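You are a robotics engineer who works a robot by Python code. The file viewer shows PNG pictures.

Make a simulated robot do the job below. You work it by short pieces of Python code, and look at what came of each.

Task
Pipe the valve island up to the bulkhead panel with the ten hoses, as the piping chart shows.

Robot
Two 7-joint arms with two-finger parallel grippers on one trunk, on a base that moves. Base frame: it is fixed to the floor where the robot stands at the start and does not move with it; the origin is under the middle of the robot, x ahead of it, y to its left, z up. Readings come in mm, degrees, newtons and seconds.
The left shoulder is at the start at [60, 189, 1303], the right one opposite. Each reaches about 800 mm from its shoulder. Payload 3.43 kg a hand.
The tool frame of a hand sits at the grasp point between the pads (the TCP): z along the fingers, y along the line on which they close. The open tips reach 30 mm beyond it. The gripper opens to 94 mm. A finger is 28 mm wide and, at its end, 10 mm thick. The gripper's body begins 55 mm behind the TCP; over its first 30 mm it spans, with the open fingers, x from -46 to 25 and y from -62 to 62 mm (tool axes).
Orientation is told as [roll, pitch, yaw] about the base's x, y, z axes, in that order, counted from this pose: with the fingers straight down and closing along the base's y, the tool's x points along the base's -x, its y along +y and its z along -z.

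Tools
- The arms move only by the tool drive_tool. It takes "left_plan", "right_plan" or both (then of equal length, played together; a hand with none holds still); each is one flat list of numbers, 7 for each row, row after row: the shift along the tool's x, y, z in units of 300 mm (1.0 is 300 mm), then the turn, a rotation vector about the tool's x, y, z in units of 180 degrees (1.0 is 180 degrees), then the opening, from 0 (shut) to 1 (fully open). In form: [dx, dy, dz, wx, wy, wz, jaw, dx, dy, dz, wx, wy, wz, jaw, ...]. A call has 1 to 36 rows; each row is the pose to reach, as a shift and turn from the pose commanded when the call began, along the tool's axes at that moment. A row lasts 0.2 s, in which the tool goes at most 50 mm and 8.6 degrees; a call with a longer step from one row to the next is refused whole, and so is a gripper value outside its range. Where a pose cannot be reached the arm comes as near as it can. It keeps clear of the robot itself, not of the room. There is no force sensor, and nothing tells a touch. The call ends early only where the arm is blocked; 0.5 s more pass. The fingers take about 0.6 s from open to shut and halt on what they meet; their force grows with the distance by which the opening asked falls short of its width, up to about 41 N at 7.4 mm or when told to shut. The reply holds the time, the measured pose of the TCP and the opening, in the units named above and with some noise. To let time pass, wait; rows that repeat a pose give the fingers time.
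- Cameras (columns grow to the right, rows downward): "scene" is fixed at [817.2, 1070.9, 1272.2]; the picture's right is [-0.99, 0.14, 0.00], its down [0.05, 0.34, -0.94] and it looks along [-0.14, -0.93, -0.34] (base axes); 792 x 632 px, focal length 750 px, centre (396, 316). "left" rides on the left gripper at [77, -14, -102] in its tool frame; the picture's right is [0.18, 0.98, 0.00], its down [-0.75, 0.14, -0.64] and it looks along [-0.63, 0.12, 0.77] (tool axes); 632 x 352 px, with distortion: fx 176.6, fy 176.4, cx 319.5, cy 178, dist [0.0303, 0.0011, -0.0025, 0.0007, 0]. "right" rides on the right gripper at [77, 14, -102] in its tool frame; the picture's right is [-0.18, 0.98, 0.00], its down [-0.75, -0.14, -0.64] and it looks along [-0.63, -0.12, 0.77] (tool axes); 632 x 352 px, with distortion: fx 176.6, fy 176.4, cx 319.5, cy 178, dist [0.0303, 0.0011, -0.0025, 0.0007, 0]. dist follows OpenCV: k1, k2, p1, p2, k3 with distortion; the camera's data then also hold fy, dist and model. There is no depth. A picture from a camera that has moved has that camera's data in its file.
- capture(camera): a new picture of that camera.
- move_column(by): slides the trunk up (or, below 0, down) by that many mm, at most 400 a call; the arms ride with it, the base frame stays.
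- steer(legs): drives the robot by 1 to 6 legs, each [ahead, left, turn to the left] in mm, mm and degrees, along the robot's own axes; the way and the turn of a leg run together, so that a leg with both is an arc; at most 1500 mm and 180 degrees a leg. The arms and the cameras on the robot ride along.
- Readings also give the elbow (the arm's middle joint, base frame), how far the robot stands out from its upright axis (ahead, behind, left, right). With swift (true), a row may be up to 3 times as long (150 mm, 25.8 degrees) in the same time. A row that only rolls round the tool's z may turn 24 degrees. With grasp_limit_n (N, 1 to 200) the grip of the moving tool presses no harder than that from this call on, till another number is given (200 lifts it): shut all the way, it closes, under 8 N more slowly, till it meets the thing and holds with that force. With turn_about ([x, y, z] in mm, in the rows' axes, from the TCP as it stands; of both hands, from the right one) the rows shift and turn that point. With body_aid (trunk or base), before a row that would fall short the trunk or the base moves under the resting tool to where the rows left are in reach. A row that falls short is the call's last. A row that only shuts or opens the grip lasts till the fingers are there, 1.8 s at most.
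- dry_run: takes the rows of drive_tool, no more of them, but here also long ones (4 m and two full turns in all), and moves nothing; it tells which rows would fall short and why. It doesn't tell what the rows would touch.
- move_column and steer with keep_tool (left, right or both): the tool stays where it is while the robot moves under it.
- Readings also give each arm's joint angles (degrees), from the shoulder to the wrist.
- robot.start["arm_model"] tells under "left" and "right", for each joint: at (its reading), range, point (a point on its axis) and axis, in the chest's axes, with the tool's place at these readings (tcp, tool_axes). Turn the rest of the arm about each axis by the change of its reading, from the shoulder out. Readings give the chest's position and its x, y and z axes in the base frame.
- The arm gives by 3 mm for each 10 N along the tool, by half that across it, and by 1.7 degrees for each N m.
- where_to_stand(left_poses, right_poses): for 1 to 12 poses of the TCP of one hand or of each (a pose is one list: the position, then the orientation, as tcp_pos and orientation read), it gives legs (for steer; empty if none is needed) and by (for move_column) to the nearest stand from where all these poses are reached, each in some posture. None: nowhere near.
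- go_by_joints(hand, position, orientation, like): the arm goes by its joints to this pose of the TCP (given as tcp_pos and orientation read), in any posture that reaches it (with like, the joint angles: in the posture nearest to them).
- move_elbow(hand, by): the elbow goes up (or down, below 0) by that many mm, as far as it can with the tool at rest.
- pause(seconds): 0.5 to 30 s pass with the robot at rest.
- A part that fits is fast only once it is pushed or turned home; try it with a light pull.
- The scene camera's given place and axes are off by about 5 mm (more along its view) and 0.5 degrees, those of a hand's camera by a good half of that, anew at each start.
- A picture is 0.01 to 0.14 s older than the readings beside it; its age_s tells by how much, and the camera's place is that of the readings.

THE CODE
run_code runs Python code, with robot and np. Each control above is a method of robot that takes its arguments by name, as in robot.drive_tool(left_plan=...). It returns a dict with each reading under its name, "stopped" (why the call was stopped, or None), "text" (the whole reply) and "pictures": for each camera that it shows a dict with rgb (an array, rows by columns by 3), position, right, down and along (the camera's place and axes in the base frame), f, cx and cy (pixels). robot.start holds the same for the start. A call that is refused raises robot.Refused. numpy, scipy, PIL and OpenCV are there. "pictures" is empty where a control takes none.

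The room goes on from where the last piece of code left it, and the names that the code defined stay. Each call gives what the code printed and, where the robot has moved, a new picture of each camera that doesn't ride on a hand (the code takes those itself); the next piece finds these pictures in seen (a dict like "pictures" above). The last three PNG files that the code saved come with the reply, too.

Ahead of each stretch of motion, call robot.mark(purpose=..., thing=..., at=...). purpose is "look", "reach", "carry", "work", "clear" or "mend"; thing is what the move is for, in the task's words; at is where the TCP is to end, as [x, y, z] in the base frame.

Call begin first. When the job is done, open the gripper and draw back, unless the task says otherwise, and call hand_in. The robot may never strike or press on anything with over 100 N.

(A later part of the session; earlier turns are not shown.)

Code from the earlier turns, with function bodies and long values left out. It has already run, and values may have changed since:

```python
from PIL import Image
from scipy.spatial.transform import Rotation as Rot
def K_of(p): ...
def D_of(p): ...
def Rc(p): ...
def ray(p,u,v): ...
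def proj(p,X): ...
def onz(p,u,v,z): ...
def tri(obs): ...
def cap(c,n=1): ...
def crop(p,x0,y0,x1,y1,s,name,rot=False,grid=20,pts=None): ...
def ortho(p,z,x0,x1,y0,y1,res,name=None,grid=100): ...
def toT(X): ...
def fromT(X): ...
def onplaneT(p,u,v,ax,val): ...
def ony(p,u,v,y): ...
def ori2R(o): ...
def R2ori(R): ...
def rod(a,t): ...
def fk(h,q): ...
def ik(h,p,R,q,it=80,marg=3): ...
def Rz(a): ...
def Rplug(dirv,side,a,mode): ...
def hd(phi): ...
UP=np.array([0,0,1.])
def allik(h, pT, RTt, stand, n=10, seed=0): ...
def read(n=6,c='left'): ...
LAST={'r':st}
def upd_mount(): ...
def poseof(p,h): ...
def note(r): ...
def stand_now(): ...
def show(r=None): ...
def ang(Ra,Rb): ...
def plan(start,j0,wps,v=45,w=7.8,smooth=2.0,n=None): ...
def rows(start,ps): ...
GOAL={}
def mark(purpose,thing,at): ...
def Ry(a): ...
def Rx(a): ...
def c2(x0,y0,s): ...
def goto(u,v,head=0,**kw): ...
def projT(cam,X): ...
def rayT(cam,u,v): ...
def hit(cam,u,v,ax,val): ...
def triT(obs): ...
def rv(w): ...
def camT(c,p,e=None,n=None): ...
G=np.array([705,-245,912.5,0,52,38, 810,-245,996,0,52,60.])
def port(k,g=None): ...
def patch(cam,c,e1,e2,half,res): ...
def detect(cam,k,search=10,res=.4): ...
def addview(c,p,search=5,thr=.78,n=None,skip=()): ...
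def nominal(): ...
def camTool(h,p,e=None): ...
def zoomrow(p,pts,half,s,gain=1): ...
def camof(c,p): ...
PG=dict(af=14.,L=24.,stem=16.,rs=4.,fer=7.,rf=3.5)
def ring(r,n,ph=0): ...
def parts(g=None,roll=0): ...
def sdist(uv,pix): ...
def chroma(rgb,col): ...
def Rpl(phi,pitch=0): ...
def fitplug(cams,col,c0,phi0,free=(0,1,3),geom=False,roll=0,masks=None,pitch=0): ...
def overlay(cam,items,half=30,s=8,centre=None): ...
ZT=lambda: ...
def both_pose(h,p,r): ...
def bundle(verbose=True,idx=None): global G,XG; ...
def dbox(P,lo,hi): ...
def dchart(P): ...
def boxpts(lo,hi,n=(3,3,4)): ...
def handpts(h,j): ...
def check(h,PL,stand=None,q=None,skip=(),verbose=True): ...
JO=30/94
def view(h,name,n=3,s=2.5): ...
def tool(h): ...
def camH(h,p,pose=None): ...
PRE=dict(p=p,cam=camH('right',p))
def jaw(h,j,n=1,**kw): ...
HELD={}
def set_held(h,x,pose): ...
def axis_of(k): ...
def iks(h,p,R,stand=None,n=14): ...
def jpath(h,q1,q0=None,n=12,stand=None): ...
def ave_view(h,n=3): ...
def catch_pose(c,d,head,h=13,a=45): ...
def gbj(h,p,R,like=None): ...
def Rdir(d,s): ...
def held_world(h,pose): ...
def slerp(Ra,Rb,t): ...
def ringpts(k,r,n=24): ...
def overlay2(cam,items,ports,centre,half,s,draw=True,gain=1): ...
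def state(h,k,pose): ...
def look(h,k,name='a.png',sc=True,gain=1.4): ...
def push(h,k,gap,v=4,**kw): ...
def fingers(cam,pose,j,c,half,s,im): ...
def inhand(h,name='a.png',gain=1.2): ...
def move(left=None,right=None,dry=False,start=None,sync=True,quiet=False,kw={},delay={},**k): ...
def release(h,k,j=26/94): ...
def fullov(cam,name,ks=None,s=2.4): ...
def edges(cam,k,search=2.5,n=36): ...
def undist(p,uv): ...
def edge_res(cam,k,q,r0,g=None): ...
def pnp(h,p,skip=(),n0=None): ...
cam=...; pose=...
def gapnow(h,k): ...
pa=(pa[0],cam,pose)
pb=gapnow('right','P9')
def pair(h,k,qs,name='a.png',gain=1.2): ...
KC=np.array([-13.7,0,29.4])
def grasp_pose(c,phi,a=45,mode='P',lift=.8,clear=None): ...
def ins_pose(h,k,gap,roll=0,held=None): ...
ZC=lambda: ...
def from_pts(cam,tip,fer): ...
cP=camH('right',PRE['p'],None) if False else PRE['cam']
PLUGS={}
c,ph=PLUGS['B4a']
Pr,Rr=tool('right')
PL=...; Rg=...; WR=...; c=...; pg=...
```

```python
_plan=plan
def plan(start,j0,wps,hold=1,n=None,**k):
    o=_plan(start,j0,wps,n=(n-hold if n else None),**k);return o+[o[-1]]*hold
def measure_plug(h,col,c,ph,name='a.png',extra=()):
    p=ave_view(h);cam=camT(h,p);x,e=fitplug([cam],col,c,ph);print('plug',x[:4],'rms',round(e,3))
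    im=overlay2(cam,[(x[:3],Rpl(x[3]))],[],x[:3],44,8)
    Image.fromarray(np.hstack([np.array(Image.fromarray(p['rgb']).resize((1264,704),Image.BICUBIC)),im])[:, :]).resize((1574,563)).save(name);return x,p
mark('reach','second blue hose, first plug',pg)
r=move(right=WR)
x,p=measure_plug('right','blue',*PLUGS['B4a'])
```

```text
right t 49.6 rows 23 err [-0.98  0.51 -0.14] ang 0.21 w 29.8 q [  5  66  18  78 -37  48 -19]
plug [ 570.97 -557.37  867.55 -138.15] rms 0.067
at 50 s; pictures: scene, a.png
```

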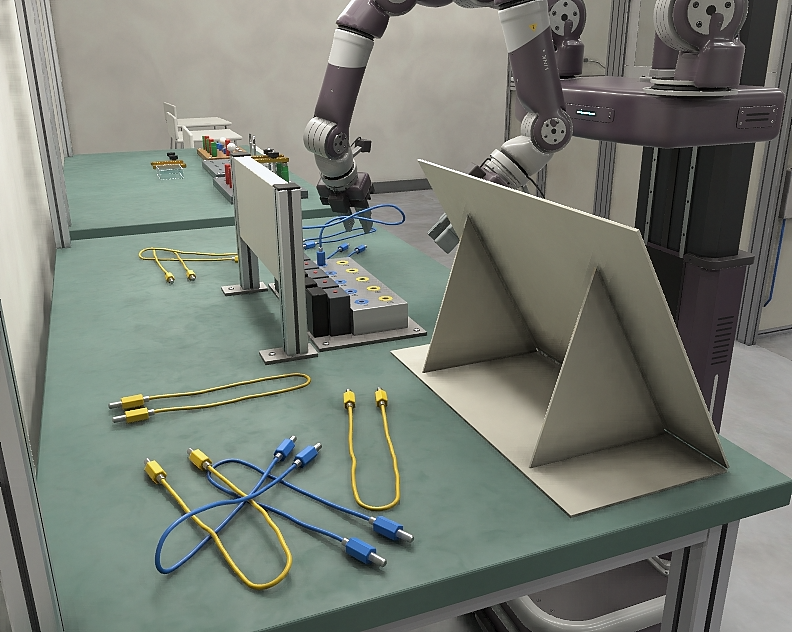

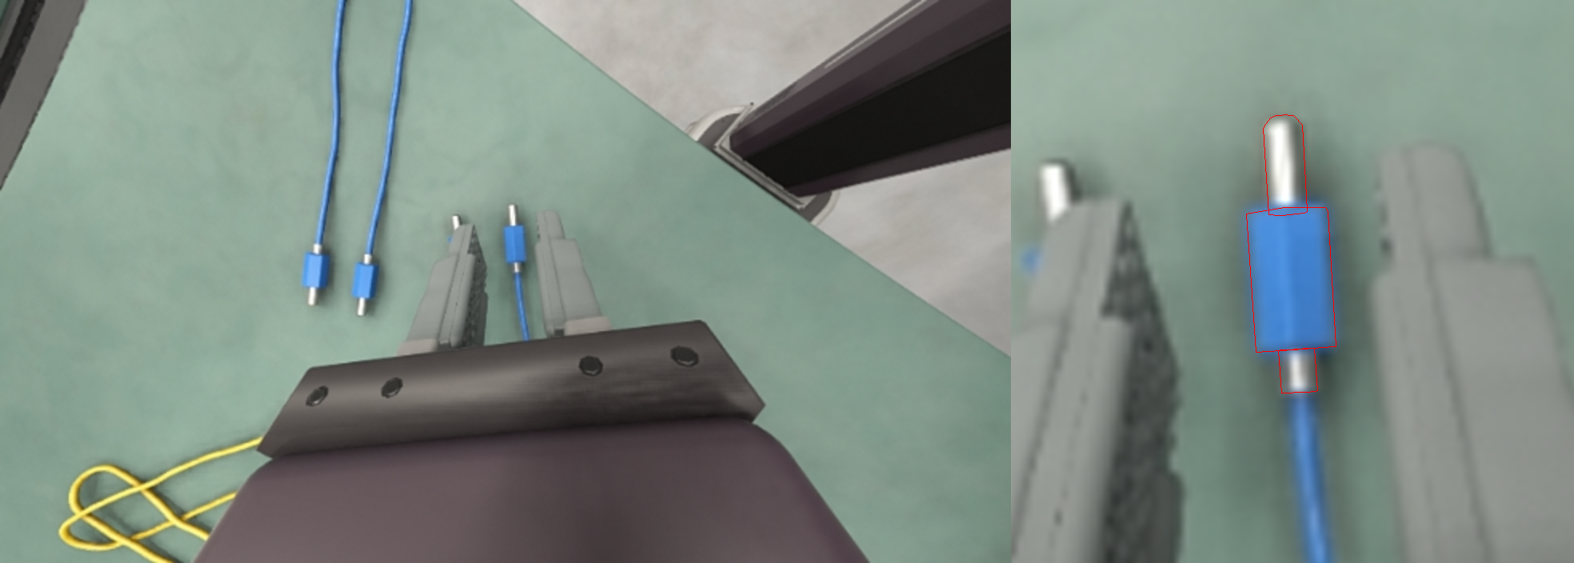

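```python
def grasp(h,col,x,p,a,mode='P',jo=JO):
    pg,Rg=grasp_pose(x,x[3],a,mode);P0,R0=p['tool']
    e0=[np.zeros(3)]
    r=move(**{h:[(pg+[0,0,10],Rg,jo,30),(pg,Rg,jo,12)]},smooth=1.5,start={h:(P0,R0)})
    q=ave_view(h);P1,R1=q['tool'];cam=camT(h,q);x2,e=fitplug([cam],col,x[:3],x[3]);e0.append(P1-pg)
    im=overlay2(cam,[(x2[:3],Rpl(x2[3]))],[],x2[:3],36,9)
    loc=R1.T@(x2[:3]-P1);print('plug now',x2[:4],round(e,3),'in tool',loc)
    if abs(loc[1])>4.5: print('too far off centre, not closing');Image.fromarray(im).save('a.png');return False
    r=jaw(h,0.);q2=ave_view(h);P2,R2=q2['tool'];e0.append(P2-pg)
    dz=np.mean([v[2] for v in e0]);Pt=P1.copy();Pt[2]=pg[2]+dz;print('height offsets',[round(v[2],2) for v in e0])
    cam2=camH(h,q,(Pt,Rg));x3,e=fitplug([cam2],col,x2[:3],x2[3]);set_held(h,x3,(Pt,Rg));HELD[h]['col']=col
    Image.fromarray(np.hstack([im,overlay2(camT(h,q2),[held_world(h,(P2,R2))],[],x2[:3],36,9)])).save('a.png');return True
ok=grasp('right','blue',x,p,55)
def tool_for(h,c,d,s):
    H=HELD[h];a=np.degrees(np.arctan2(H['d'][0],H['d'][2]));R=Rplug(d,s,abs(a),'P' if a>0 else 'M');return np.array(c,float)-R@H['c'],R
Pr,Rr=tool('right');pw,Rw=tool_for('right',[695,-595,1277],Rpl(-50,8)[:,0],Rpl(-50,8)[:,2])
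WR=[(Pr+[10,5,70],Rr,0,25),(Pr+[60,0,220],slerp(Rr,Rw,.5),0,32),(pw,Rw,0,28)]
Pl,Rl=tool('left');Rc_=Rplug(-UP,-hd(-15),45,'P')
WL=[(np.array([505,-250,945.]),Rc_,45/94),(np.array([505,-440,925.]),Rc_,45/94)]
PL=move(left=WL,right=WR,dry=True,smooth=3);print(check('right',PL['right']).round()[::4]);print(check('left',PL['left']).round()[::4])
```

```text
right t 50.9 rows 5 err [ 1.42 -0.05  0.33] ang 0.55 w 29.8 q [  6  77  15  68 -33  51 -19]
plug now [ 570.52 -556.85  867.55 -137.86] 0.081 in tool [ 1.23  1.65 31.68]
right width 11.7 None
height offsets [np.float64(0.0), np.float64(0.33), np.float64(0.11)]
right holds at [ 1.4   0.   31.36] angle 55.0
20 rows: left hand would fall short: row 10, 11, 12, 13, 14, 15, 16, 17, 18, 19, 20 (row 10: the arm would meet the robot's body; short by 21.0 mm and 0.0 degrees; the last pose is in reach with the trunk moved by -500.0 mm; with body_aid the robot looks for a place from which the rows are in reach)
right ik worst 0.2 end q [  8  15   6 110 -63  31 -86] near: [(('fing', 'table'), 4, 0)]
[[  6.  76.  16.  68. -33.  51. -19.]
 [  4.  63.  16.  78. -35.  53. -22.]
 [ -0.  45.  17.  91. -51.  51. -33.]
 [  1.  28.  15. 103. -65.  44. -50.]
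 [  6.  16.   7. 110. -66.  34. -79.]]
left ik worst 0.3 end q [-70  61  36  72  65 -40 -14] near: []
[[-27.  29.  61. 105.  12. -59.   5.]
 [-38.  34.  62. 101.  19. -60.   8.]
 [-56.  43.  58.  92.  34. -54.  10.]
 [-66.  52.  47.  81.  51. -45.  -0.]
 [-70.  60.  37.  73.  63. -40. -12.]]
at 52 s; pictures: scene, a.png
```

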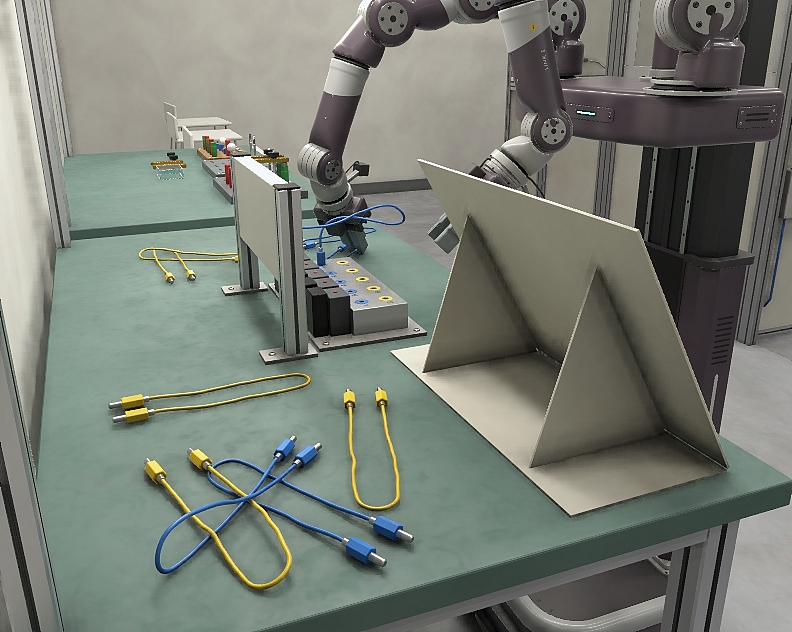

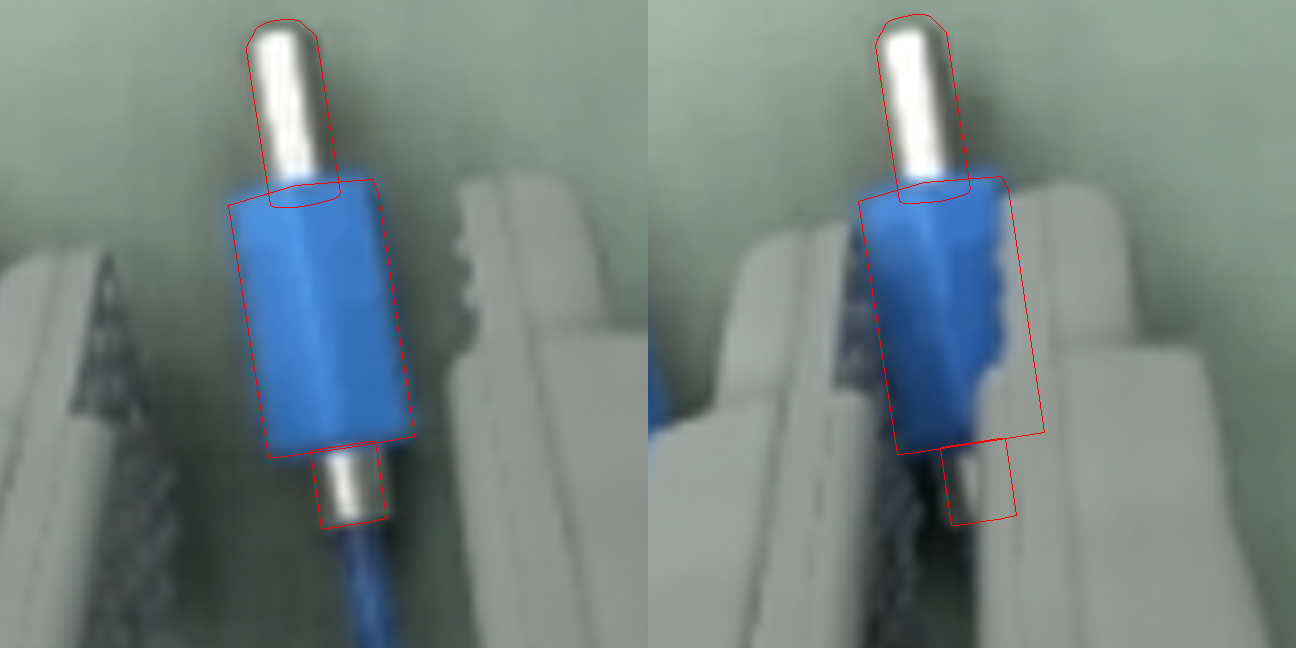

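```python
mark('carry','second blue hose',pw)
r=move(right=WR,smooth=3)
S=cap('scene',2);crop(S,270,10,450,290,4.5,'a.png')
pL=ave_view('left');Image.fromarray(pL['rgb']).resize((1580,880),Image.BICUBIC).save('b.png')
```

```text
right t 56.3 rows 20 err [ 0.69 -1.13 -0.95] ang 0.27 w 11.7 q [  8  14   7 109 -62  32 -88]
at 60 s; pictures: scene, a.png, b.png
```

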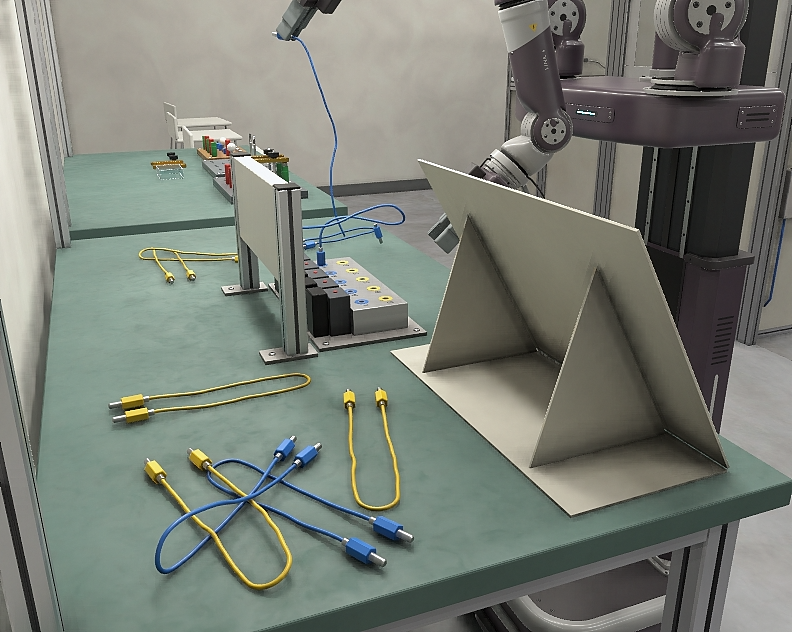

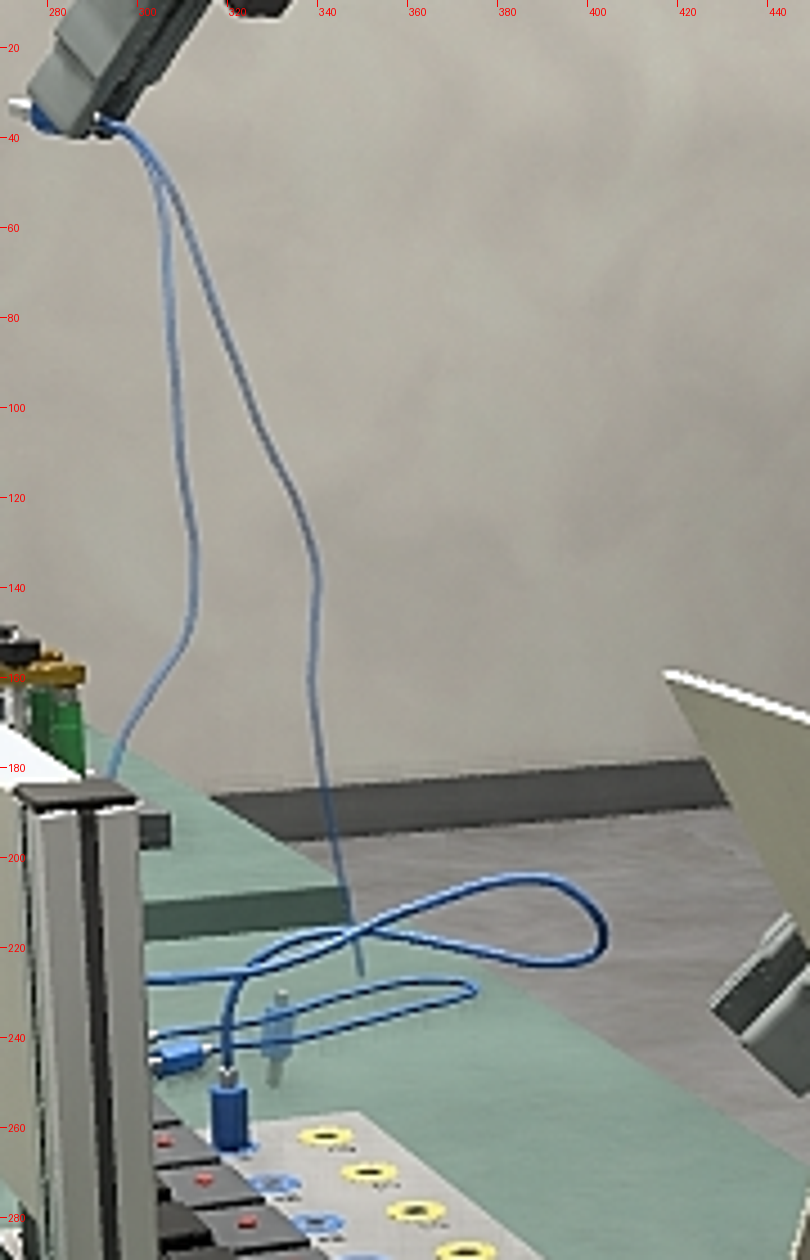

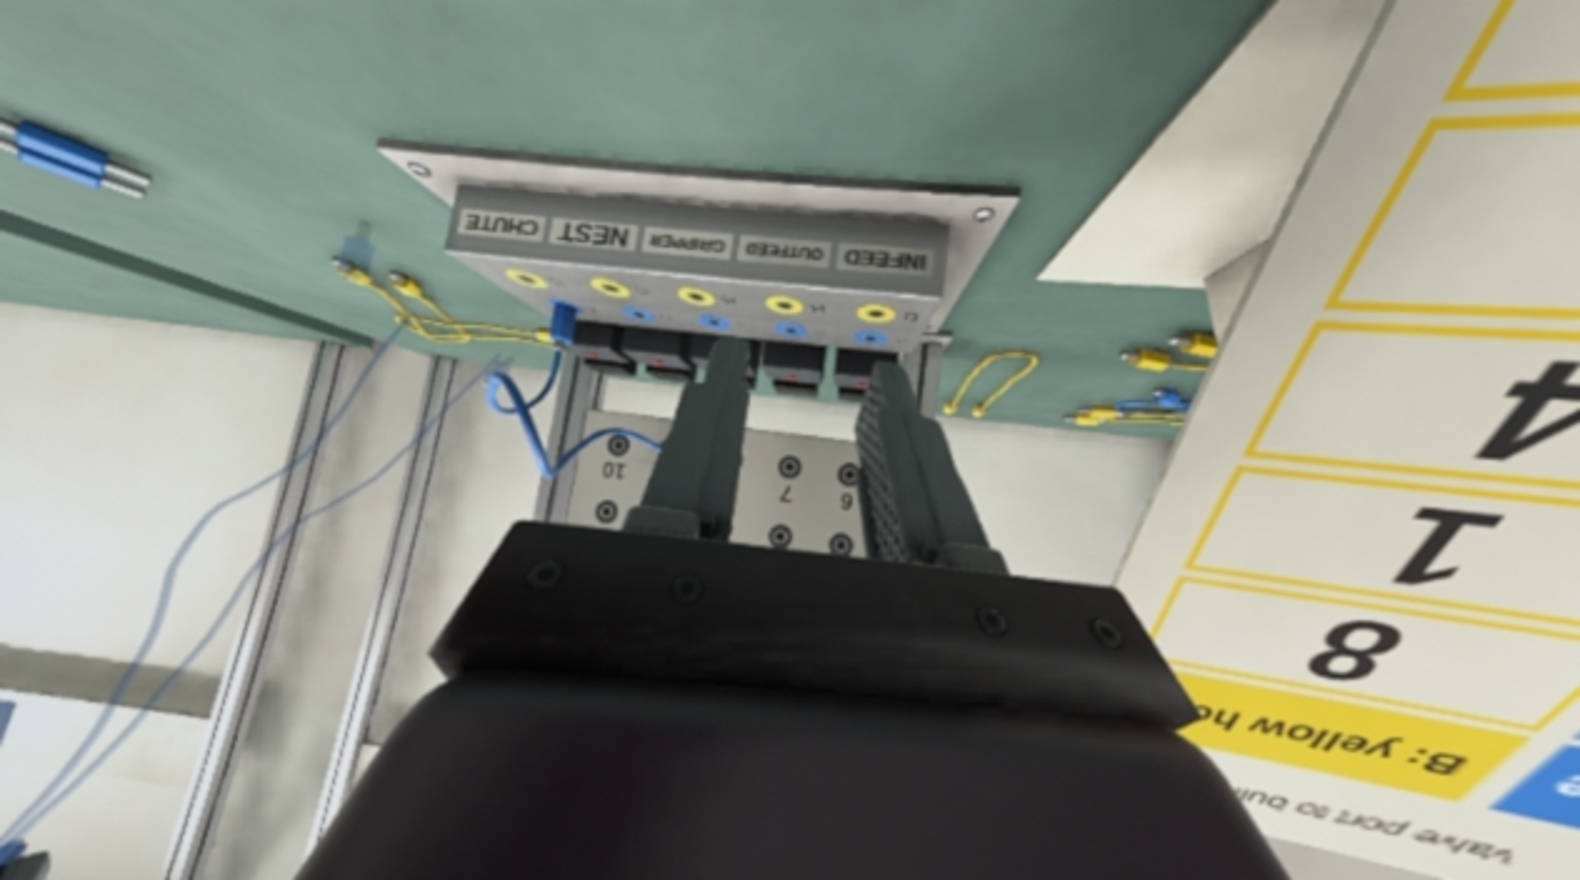

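```python
ims=[]
for i in range(6):
    S=cap('scene');ims.append(np.array(Image.fromarray(S['rgb'][170:290,280:400]).resize((480,480),Image.BICUBIC)))
Image.fromarray(np.vstack([np.hstack(ims[:3]),np.hstack(ims[3:])])).save('a.png')
cS=camT('scene',S)
for z in(860,880,900): print(z,projT(cS,[660,-555,z]))
print(triT([(cS,330,251),(camT('left',pL),365/2.5,222/2.5)]))
```

```text
860 [[317.94 256.98]]
880 [[317.52 247.3 ]]
900 [[317.1  237.53]]
(array([ 663.8 , -449.48,  893.56]), [6.1, 6.1])
at 65 s; pictures: a.png
```

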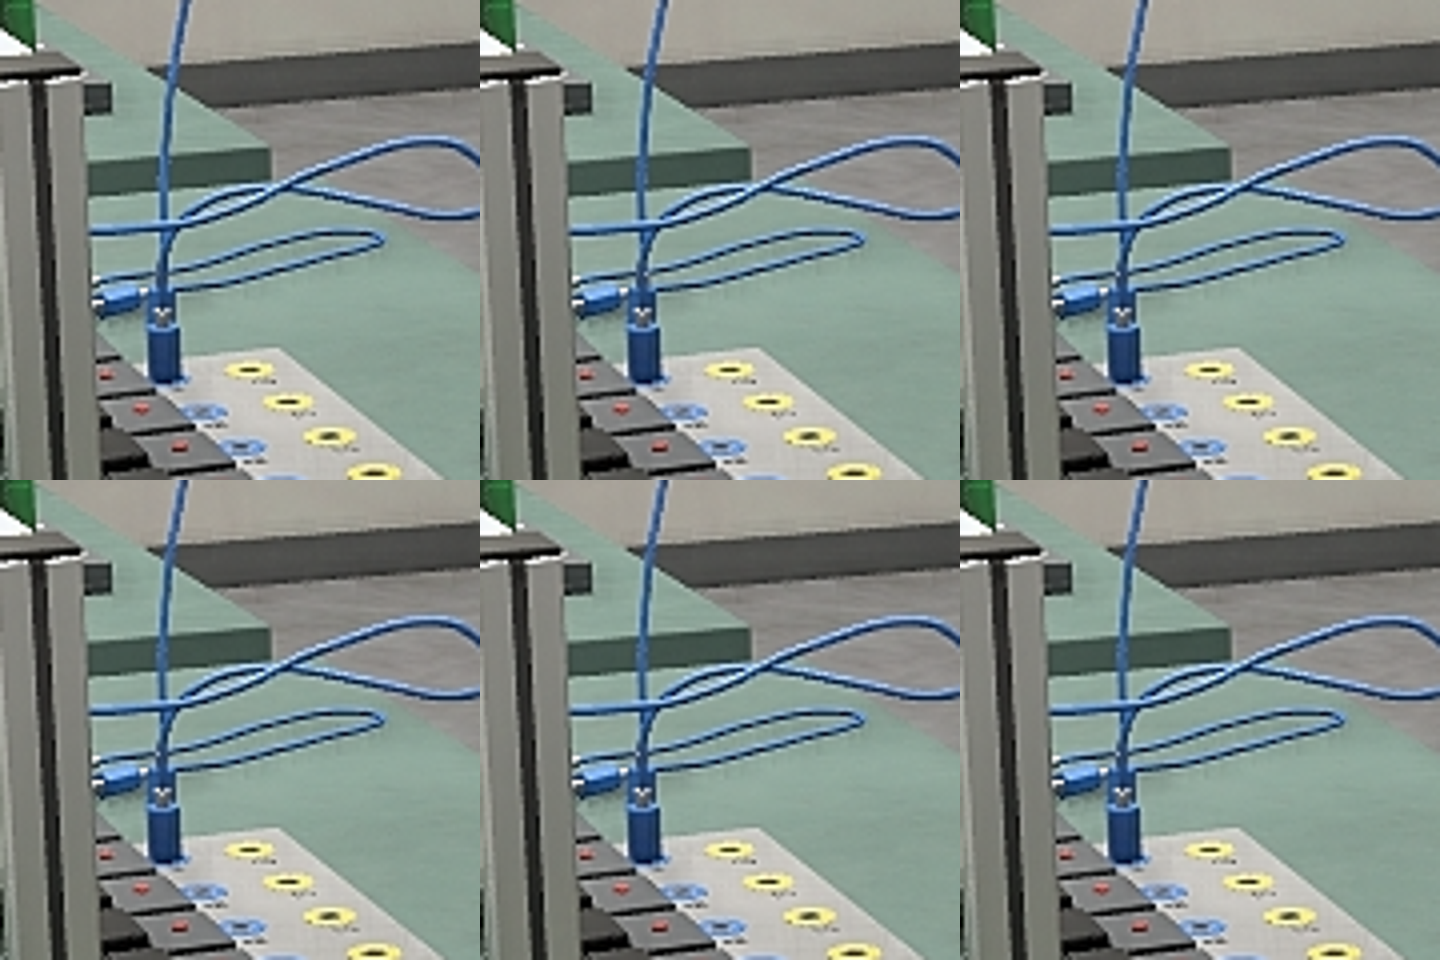

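```python
pL=ave_view('left');cL,_,info=pnp('left',pL);print(info);S=cap('scene',3);cS=camT('scene',S)
crop(pL,40,50,180,170,8,'a.png',grid=10);crop(S,300,225,345,270,16,'b.png',grid=10)
```

```text
({'A1': 18, 'A2': 18, 'A3': 17, 'A4': 18, 'B1': 20, 'B2': 19, 'B3': 19, 'B4': 20, 'B5': 19, 'P1': 25, 'P2': 27, 'P3': 11, 'P5': 36, 'P6': 25, 'P7': 36, 'P8': 10, 'P10': 26}, 0.11, array([ 0.36, -0.47,  0.4 , -0.  ,  0.15, -0.03,  0.05, -0.11]))
at 65 s; pictures: a.png, b.png
```

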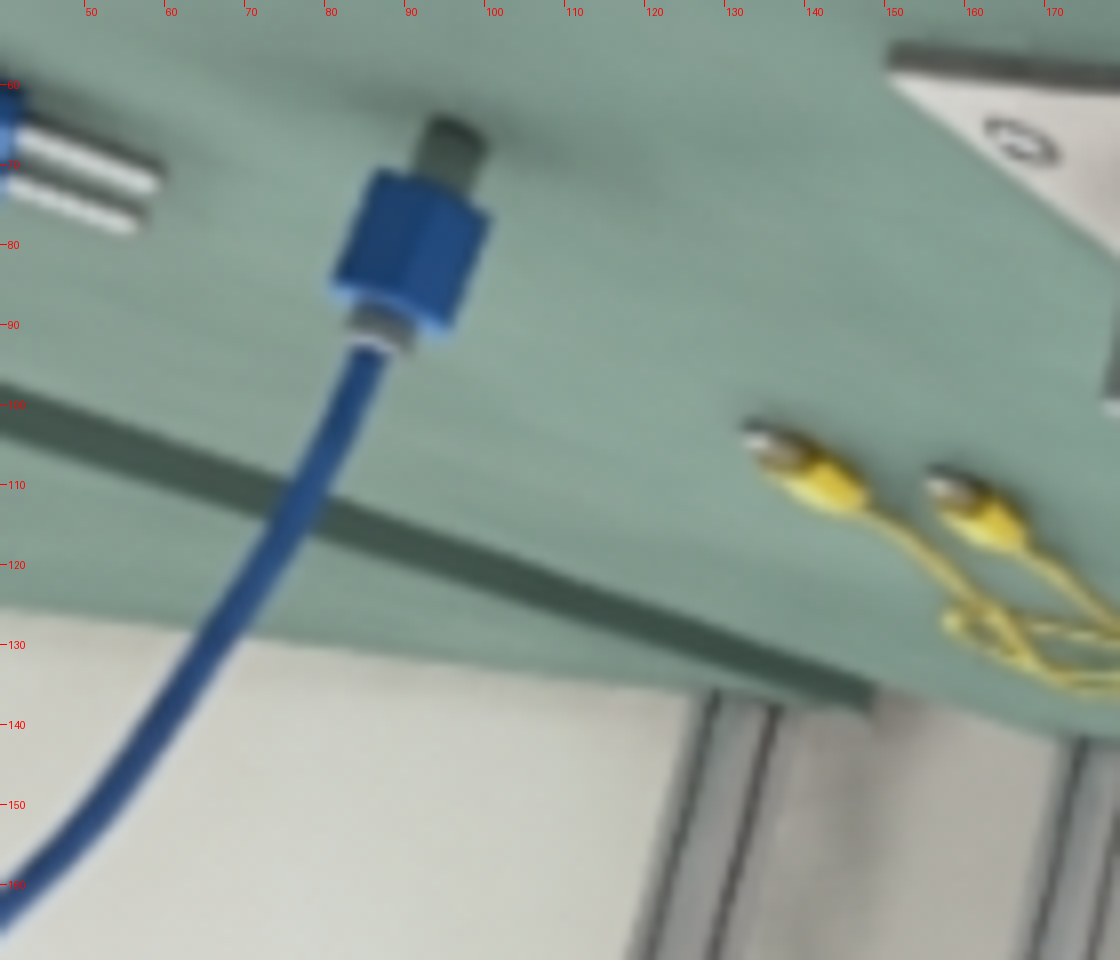

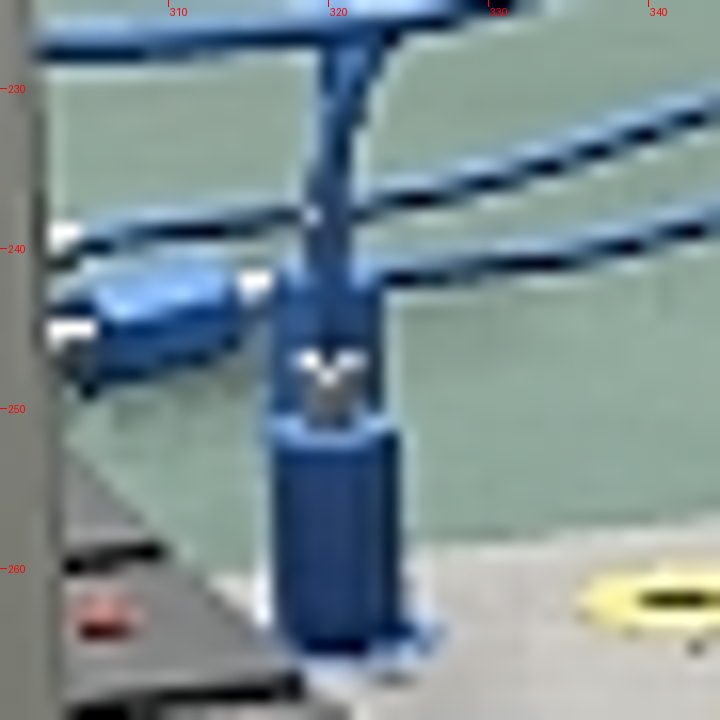

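```python
fer,e=triT([(cS,319.8,239.8),(cL,87,90.3)]);tip=hit(cL,96,66.5,2,ZT()+1.5);print(fer,e,tip,np.linalg.norm(fer-tip))
db=(tip-fer)/np.linalg.norm(tip-fer);cb=tip-26*db;print(db,cb)
def catch_pose(c,d,head,h=13,a=45):
    s=-hd(head);s=s-d*(s@d);s/=np.linalg.norm(s);R=Rplug(d,s,a,'P');back=27.4*np.sin(np.radians(a))+2.2-PG['L']/2
    k=c-back*d-h*s;return k-R@KC,R
print('loop front',triT([(cS,403,218),(cL,492/2.5,378/2.5)]),triT([(cS,388,204.5),(cL,550/2.5,472/2.5)]))
HC=-35;pc,Rcatch=catch_pose(cb,db,HC);ppre=pc-55*hd(HC)+[0,0,12];print(ppre,iks('left',ppre,Rcatch))
Pl,Rl=tool('left')
WL=[(np.array([565,-290,1065.]),slerp(Rl,Rcatch,.4),45/94),(np.array([580,-440,1055.]),Rcatch,45/94),(ppre,Rcatch,45/94,35)]
PL=move(left=WL,dry=True);qs=check('left',PL['left']+[(pc,Rcatch,.3)]);print(qs.round()[::2])
```

```text
[ 661.05 -531.98  901.38] [0.4, 0.4] [ 665.37 -534.96  861.05] 40.67609831923607
[ 0.11 -0.07 -0.99] [ 662.61 -533.05  886.83]
loop front (array([ 583.84, -287.1 ,  986.8 ]), [2.7, 2.7]) (array([ 614.1 , -277.62, 1016.57]), [0.1, 0.1])
[ 601.11 -490.01  917.57] [[-57, 72, 31, 58, 30, -35, -12], [-57, 64, 56, 32, -142, 28, 159]]
14 rows: every row is in reach
left ik worst 0.2 end q [-54  85  19  45  37 -25 -23] near: [(('fing', 'table'), 17, 14)]
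[[-28.  28.  60. 106.  12. -58.   5.]
 [-39.  23.  54. 107.  19. -51.   3.]
 [-48.  25.  48. 103.  25. -44.  -2.]
 [-54.  34.  43.  91.  26. -40.  -7.]
 [-56.  47.  39.  78.  26. -38.  -9.]
 [-56.  63.  35.  65.  28. -37. -10.]
 [-57.  71.  32.  58.  30. -35. -12.]
 [-54.  85.  19.  45.  37. -25. -23.]]
at 65 s; pictures: scene
```

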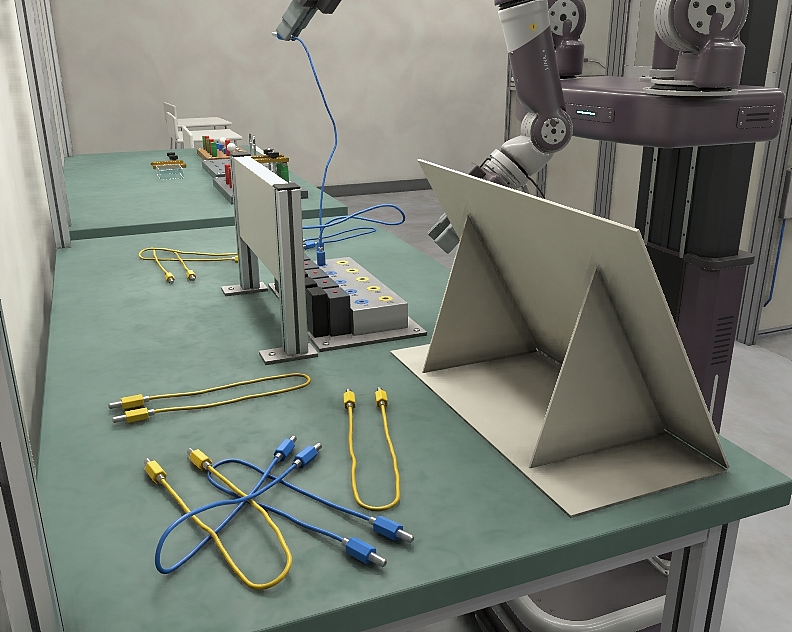

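```python
WL=[(np.array([550,-270,1075.]),slerp(Rl,Rcatch,.4),45/94),(np.array([575,-440,1060.]),Rcatch,45/94),(ppre,Rcatch,45/94,35)]
PL=move(left=WL,dry=True)
if PL['ok']:
    mark('reach','second blue hose, second plug',pc)
    r=move(left=WL)
    pL=ave_view('left');cL,poseL,info=pnp('left',pL);print(info);S=cap('scene',3);cS=camT('scene',S)
    Image.fromarray(pL['rgb']).resize((1264,704),Image.BICUBIC).save('a.png')
    Image.fromarray(np.hstack([overlay2(cL,[(cb,Rdir(db,hd(0)))],[],cb,40,9),overlay2(cS,[(cb,Rdir(db,hd(0)))],[],cb,20,18)])).save('b.png')
```

```text
15 rows: every row is in reach
left t 68.7 rows 15 err [-1.71 -1.05 -2.5 ] ang 0.48 w 44.4 q [-57  71  32  58  30 -35 -12]
({'P3': 14, 'P4': 29, 'P8': 24, 'P10': 36}, 0.09, array([-0.49, -0.1 , -0.06,  0.03, -0.02,  0.03,  0.  , -0.24]))
at 69 s; pictures: scene, a.png, b.png
```

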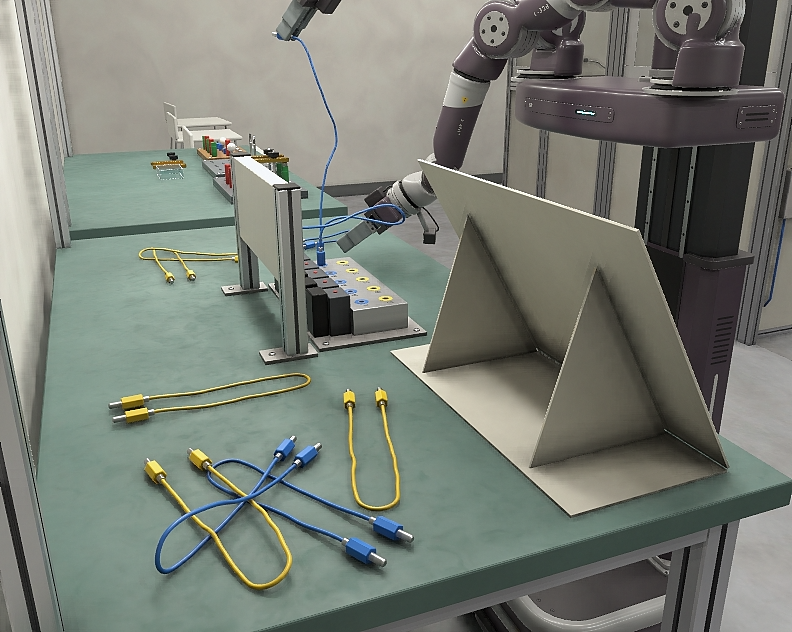

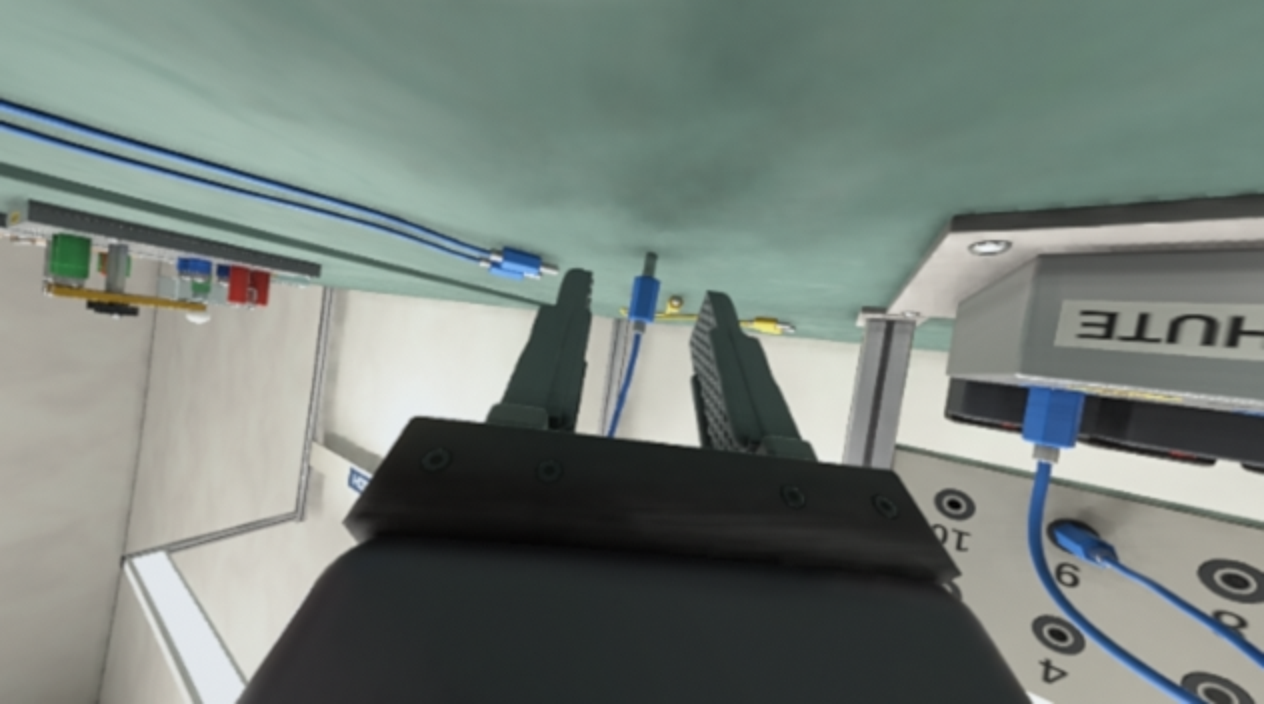

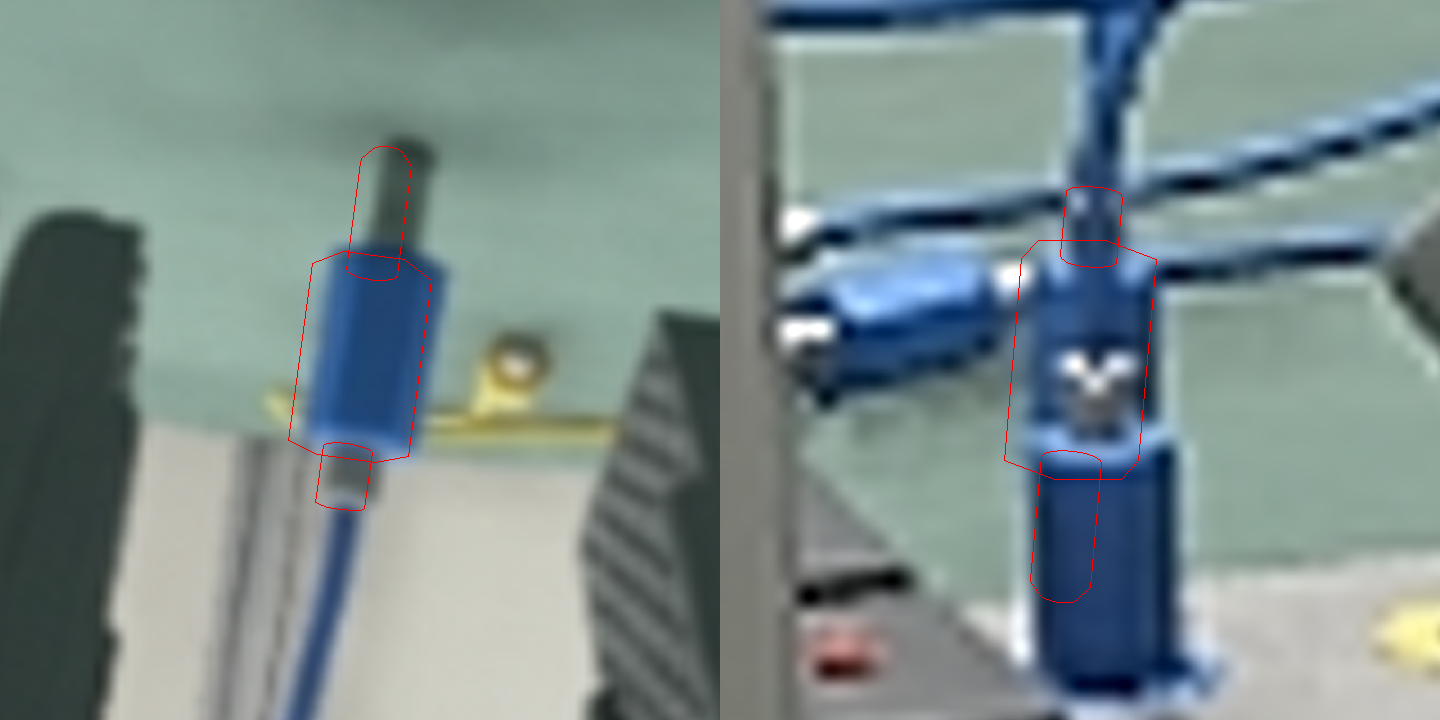

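```python
def ov2px(cam,centre,half,s,X,Y): return projT(cam,centre)[0]+np.array([X,Y])/s-half
cLa=pnp('left',cLa_p)[0] if 'cLa_p' in globals() else None
# earlier left view is kept through its rays
oa=np.array(fer);
t2=ov2px(cL,cb,40,9,406,150);f2=ov2px(cL,cb,40,9,351,476)
Ca=np.array(jpath('left',[0]*7,n=1)[0][0])*0
prevC=None
def tri_rays(rs):
    A=np.zeros((3,3));b=np.zeros(3)
    for o,d,w in rs: M=w*(np.eye(3)-np.outer(d,d));A+=M;b+=M@o
    X=np.linalg.solve(A,b);return X,[round(float(np.linalg.norm(np.cross(X-o,d))),1) for o,d,w in rs]
Ca=Pl+Rl@camTool('left',pL)[0]
un=lambda v:v/np.linalg.norm(v)
tip2,e1=tri_rays([(Ca,un(tip-Ca),.3),(*rayT(cL,*t2),1)]);fer2,e2=tri_rays([(Ca,un(fer-Ca),.3),(*rayT(cL,*f2),1),(*rayT(cS,320,239.8),.3)])
print(tip2,e1,fer2,e2,np.linalg.norm(tip2-fer2))
db2=un(tip2-fer2);cb2=fer2+15.2*db2;print(db2,cb2)
Image.fromarray(np.hstack([overlay2(cL,[(cb2,Rdir(db2,hd(0)))],[],cb,40,9),overlay2(cS,[(cb2,Rdir(db2,hd(0)))],[],cb,20,18)])).save('b.png')
```

```text
[ 663.24 -531.31  860.63] [1.7, 0.5] [ 660.75 -530.92  901.57] [0.3, 0.1, 0.3] 41.01564870916997
[ 0.06 -0.01 -1.  ] [ 661.68 -531.06  886.4 ]
at 69 s; pictures: b.png
```

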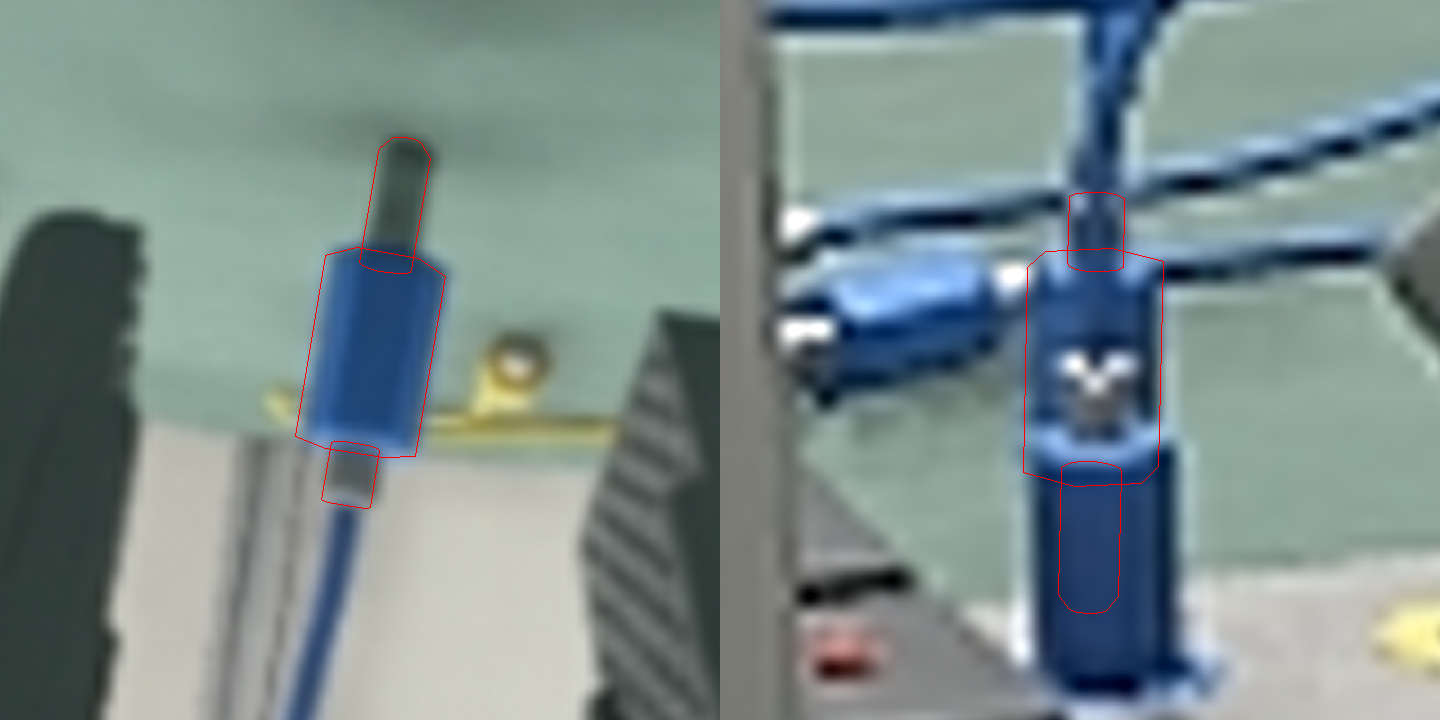

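```python
def catch(h,c,d,head,pose,col,hh=13,a=45):
    pc,Rk=catch_pose(c,d,head,hh,a)
    r=move(**{h:[(pc-15*hd(head),Rk,36/94,25),(pc,Rk,28/94,12)]},smooth=1.5,start={h:pose})
    q=ave_view(h);P1,R1=q['tool'];Pm=(P1+2*pc)/3
    im1=overlay2(camH(h,q,(Pm,Rk)),[(c,Rdir(d,hd(0)))],[],c,40,9,gain=1.4)
    r=jaw(h,0.);q=ave_view(h)
    cc=Rk.T@(c-Pm);dd=Rk.T@d;print(cc,dd);cc[1]=0;dd[1]=0;HELD[h]=dict(c=cc,d=un(dd),col=col)
    Image.fromarray(np.hstack([im1,overlay2(camT(h,q),[held_world(h,q['tool'])],[],c,40,9,gain=1.4)])).save('a.png')
catch('left',cb2,db2,HC,poseL,'blue')
Pl,Rl=tool('left');Pr,Rr=tool('right');pp,Rp=ins_pose('left','A4',25,20);print(Rp[:,2])
```

```text
left t 70.6 rows 6 err [ 0.07  0.71 -0.42] ang 0.15 w 28.1 q [-54  85  15  48  46 -21 -33]
left width 13.4 None
[ 2.43 -0.2  27.32] [0.71 0.   0.71]
[ 0.67 -0.24 -0.71]
at 71 s; pictures: scene, a.png
```

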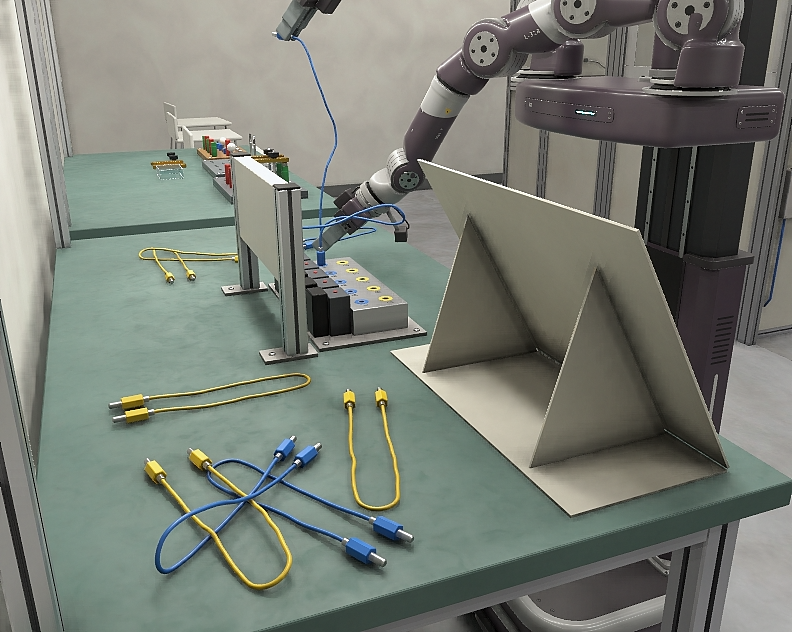

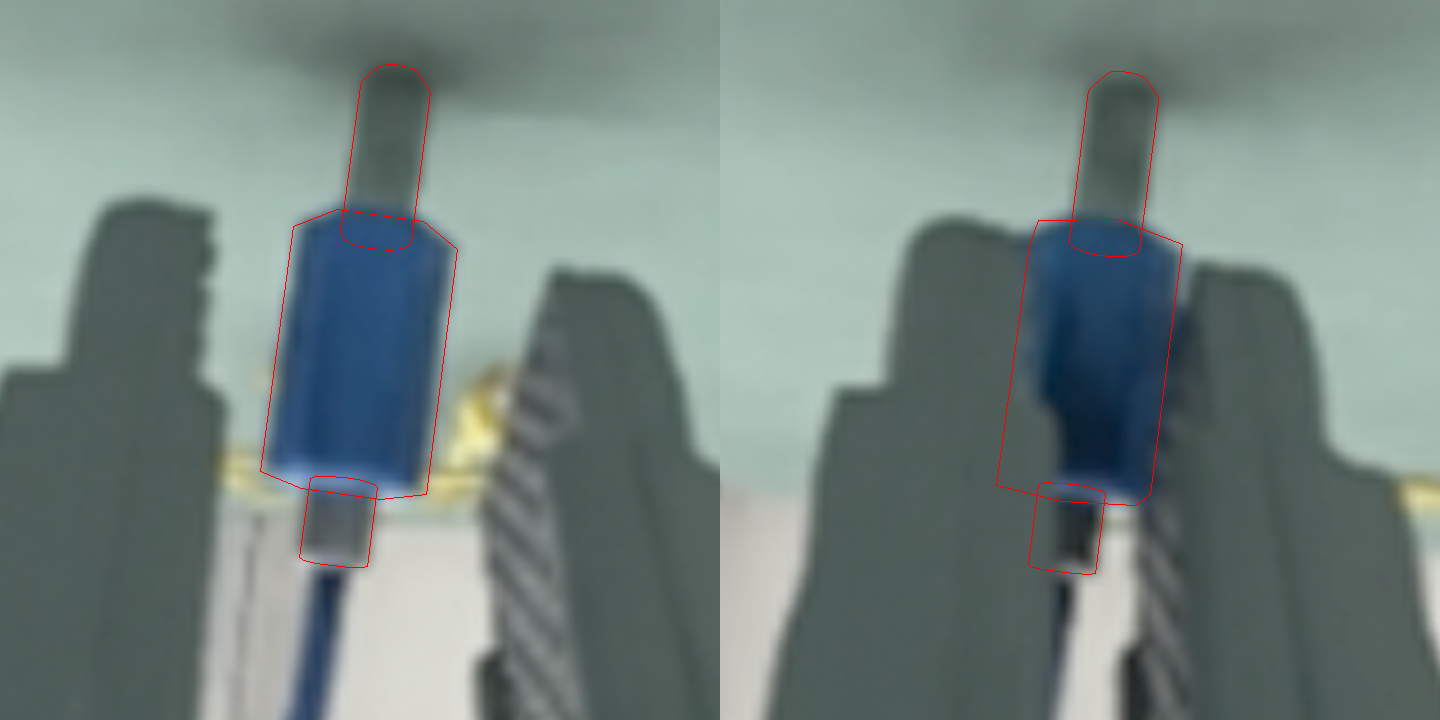

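```python
_,Rp3=ins_pose('right','P3',45,-20)
WL=[(Pl+[-10,0,120],slerp(Rl,Rp,.3),0,35),(np.array([640,-430,1085.]),Rp,0),(np.array([660,-250,1085.]),Rp,0),(np.array([680,-215,1030.]),Rp,0,35),(pp+[-3,62,10],Rp,0,30),(pp,Rp,0,20)]
WR=[(np.array([690,-500,1300.]),slerp(Rr,Rp3,.3),0),(np.array([695,-450,1290.]),slerp(Rr,Rp3,.4),0),(np.array([695,-440,1250.]),slerp(Rr,Rp3,.5),0)]
PL=move(left=WL,right=WR,dry=True);print(check('left',PL['left']).round()[::4]);check('right',PL['right'])
def plugdist(PL): return [round(np.linalg.norm(held_world('left',a[:2])[0]-held_world('right',b[:2])[0])) for a,b in zip(PL['left'],PL['right'])]
print(plugdist(PL))
```

```text
20 rows: every row is in reach
left ik worst 0.1 end q [-32  52  40  75  16 -32  -5] near: [(('fing', 'sol'), 17, 18)]
[[-54.  83.  15.  50.  47. -21. -33.]
 [-55.  58.  17.  74.  59. -23. -39.]
 [-41.  31.  35.  94.  33. -27. -15.]
 [-22.  34.  45.  90.   3. -35.  -1.]
 [-30.  50.  42.  77.  12. -33.  -3.]]
right ik worst 0.2 end q [-11  16  12 111 -73  32 -86] near: []
[388, 363, 328, 295, 270, 255, 252, 264, 282, 301, 321, 341, 355, 362, 360, 348, 335, 327, 324, 324]
at 71 s; pictures: scene
```

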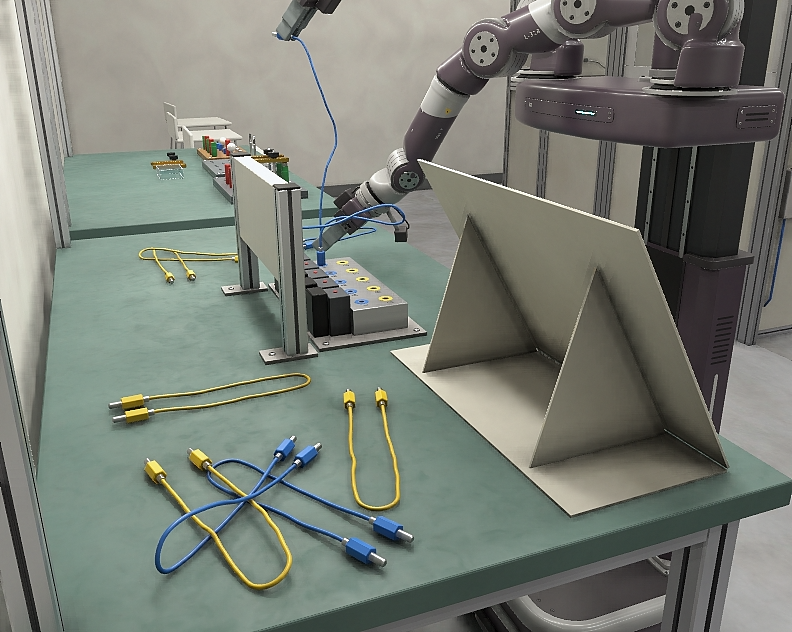

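```python
def look(h,k,name='a.png',gain=1.4):
    p=ave_view(h);cam,pose,info=pnp(h,p);print('pnp',info);print(state(h,k,pose))
    it=[held_world(h,pose)];ctr=port(k)-axis_of(k)*20;S=cap('scene',4);cS=camT('scene',S);j=LAST['r'][h+'_width']/94
    top=np.hstack([overlay2(cam,it,[k],ctr,36,9,True,gain),fingers(cS,pose,j,ctr,18,18,overlay2(cS,it,[k],ctr,18,18,True,gain))])
    Image.fromarray(np.vstack([top,np.hstack([overlay2(cam,it,[k],ctr,36,9,False,gain),overlay2(cS,it,[k],ctr,18,18,False,gain)])])).save(name)
    return p,cam,pose
mark('carry','blue hose to valve NEST port A',pp)
r=move(left=WL,right=WR)
p,cam,pose=look('left','A4');Image.fromarray(p['rgb']).resize((1264,704),Image.BICUBIC).save('b.png')
_=inhand('right','c.png')
```

```text
left t 75.3 rows 20 err [-0.65 -0.13  0.42] ang 0.24 w 13.4 q [-32  52  39  76  16 -33  -5]
right t 75.3 rows 20 err [-1.34 -0.92 -1.63] ang 0.45 w 11.7 q [-11  16  12 110 -73  32 -85]
pnp ({'A1': 32, 'A2': 36, 'A3': 36, 'A4': 34, 'B2': 36, 'B3': 36, 'B4': 36, 'B5': 35, 'P1': 11, 'P6': 36, 'P7': 36, 'P8': 19}, 0.19, array([-0.23,  1.06, -0.57, -0.01,  0.04,  0.05, -0.02, -0.29]))
{'gap': 24.79, 'tipoff': array([-0.75,  1.12,  0.  ]), 'tilt': 0.12}
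({'P1': 19, 'P2': 19, 'P3': 21, 'P4': 21, 'P5': 20, 'P6': 13, 'P7': 15, 'P8': 18, 'P10': 12}, 0.18, array([ 0.35, -0.34,  0.25, -0.02, -0.05, -0.04,  0.  , -0.1 ]))
at 75 s; pictures: scene, a.png, b.png, c.png
```

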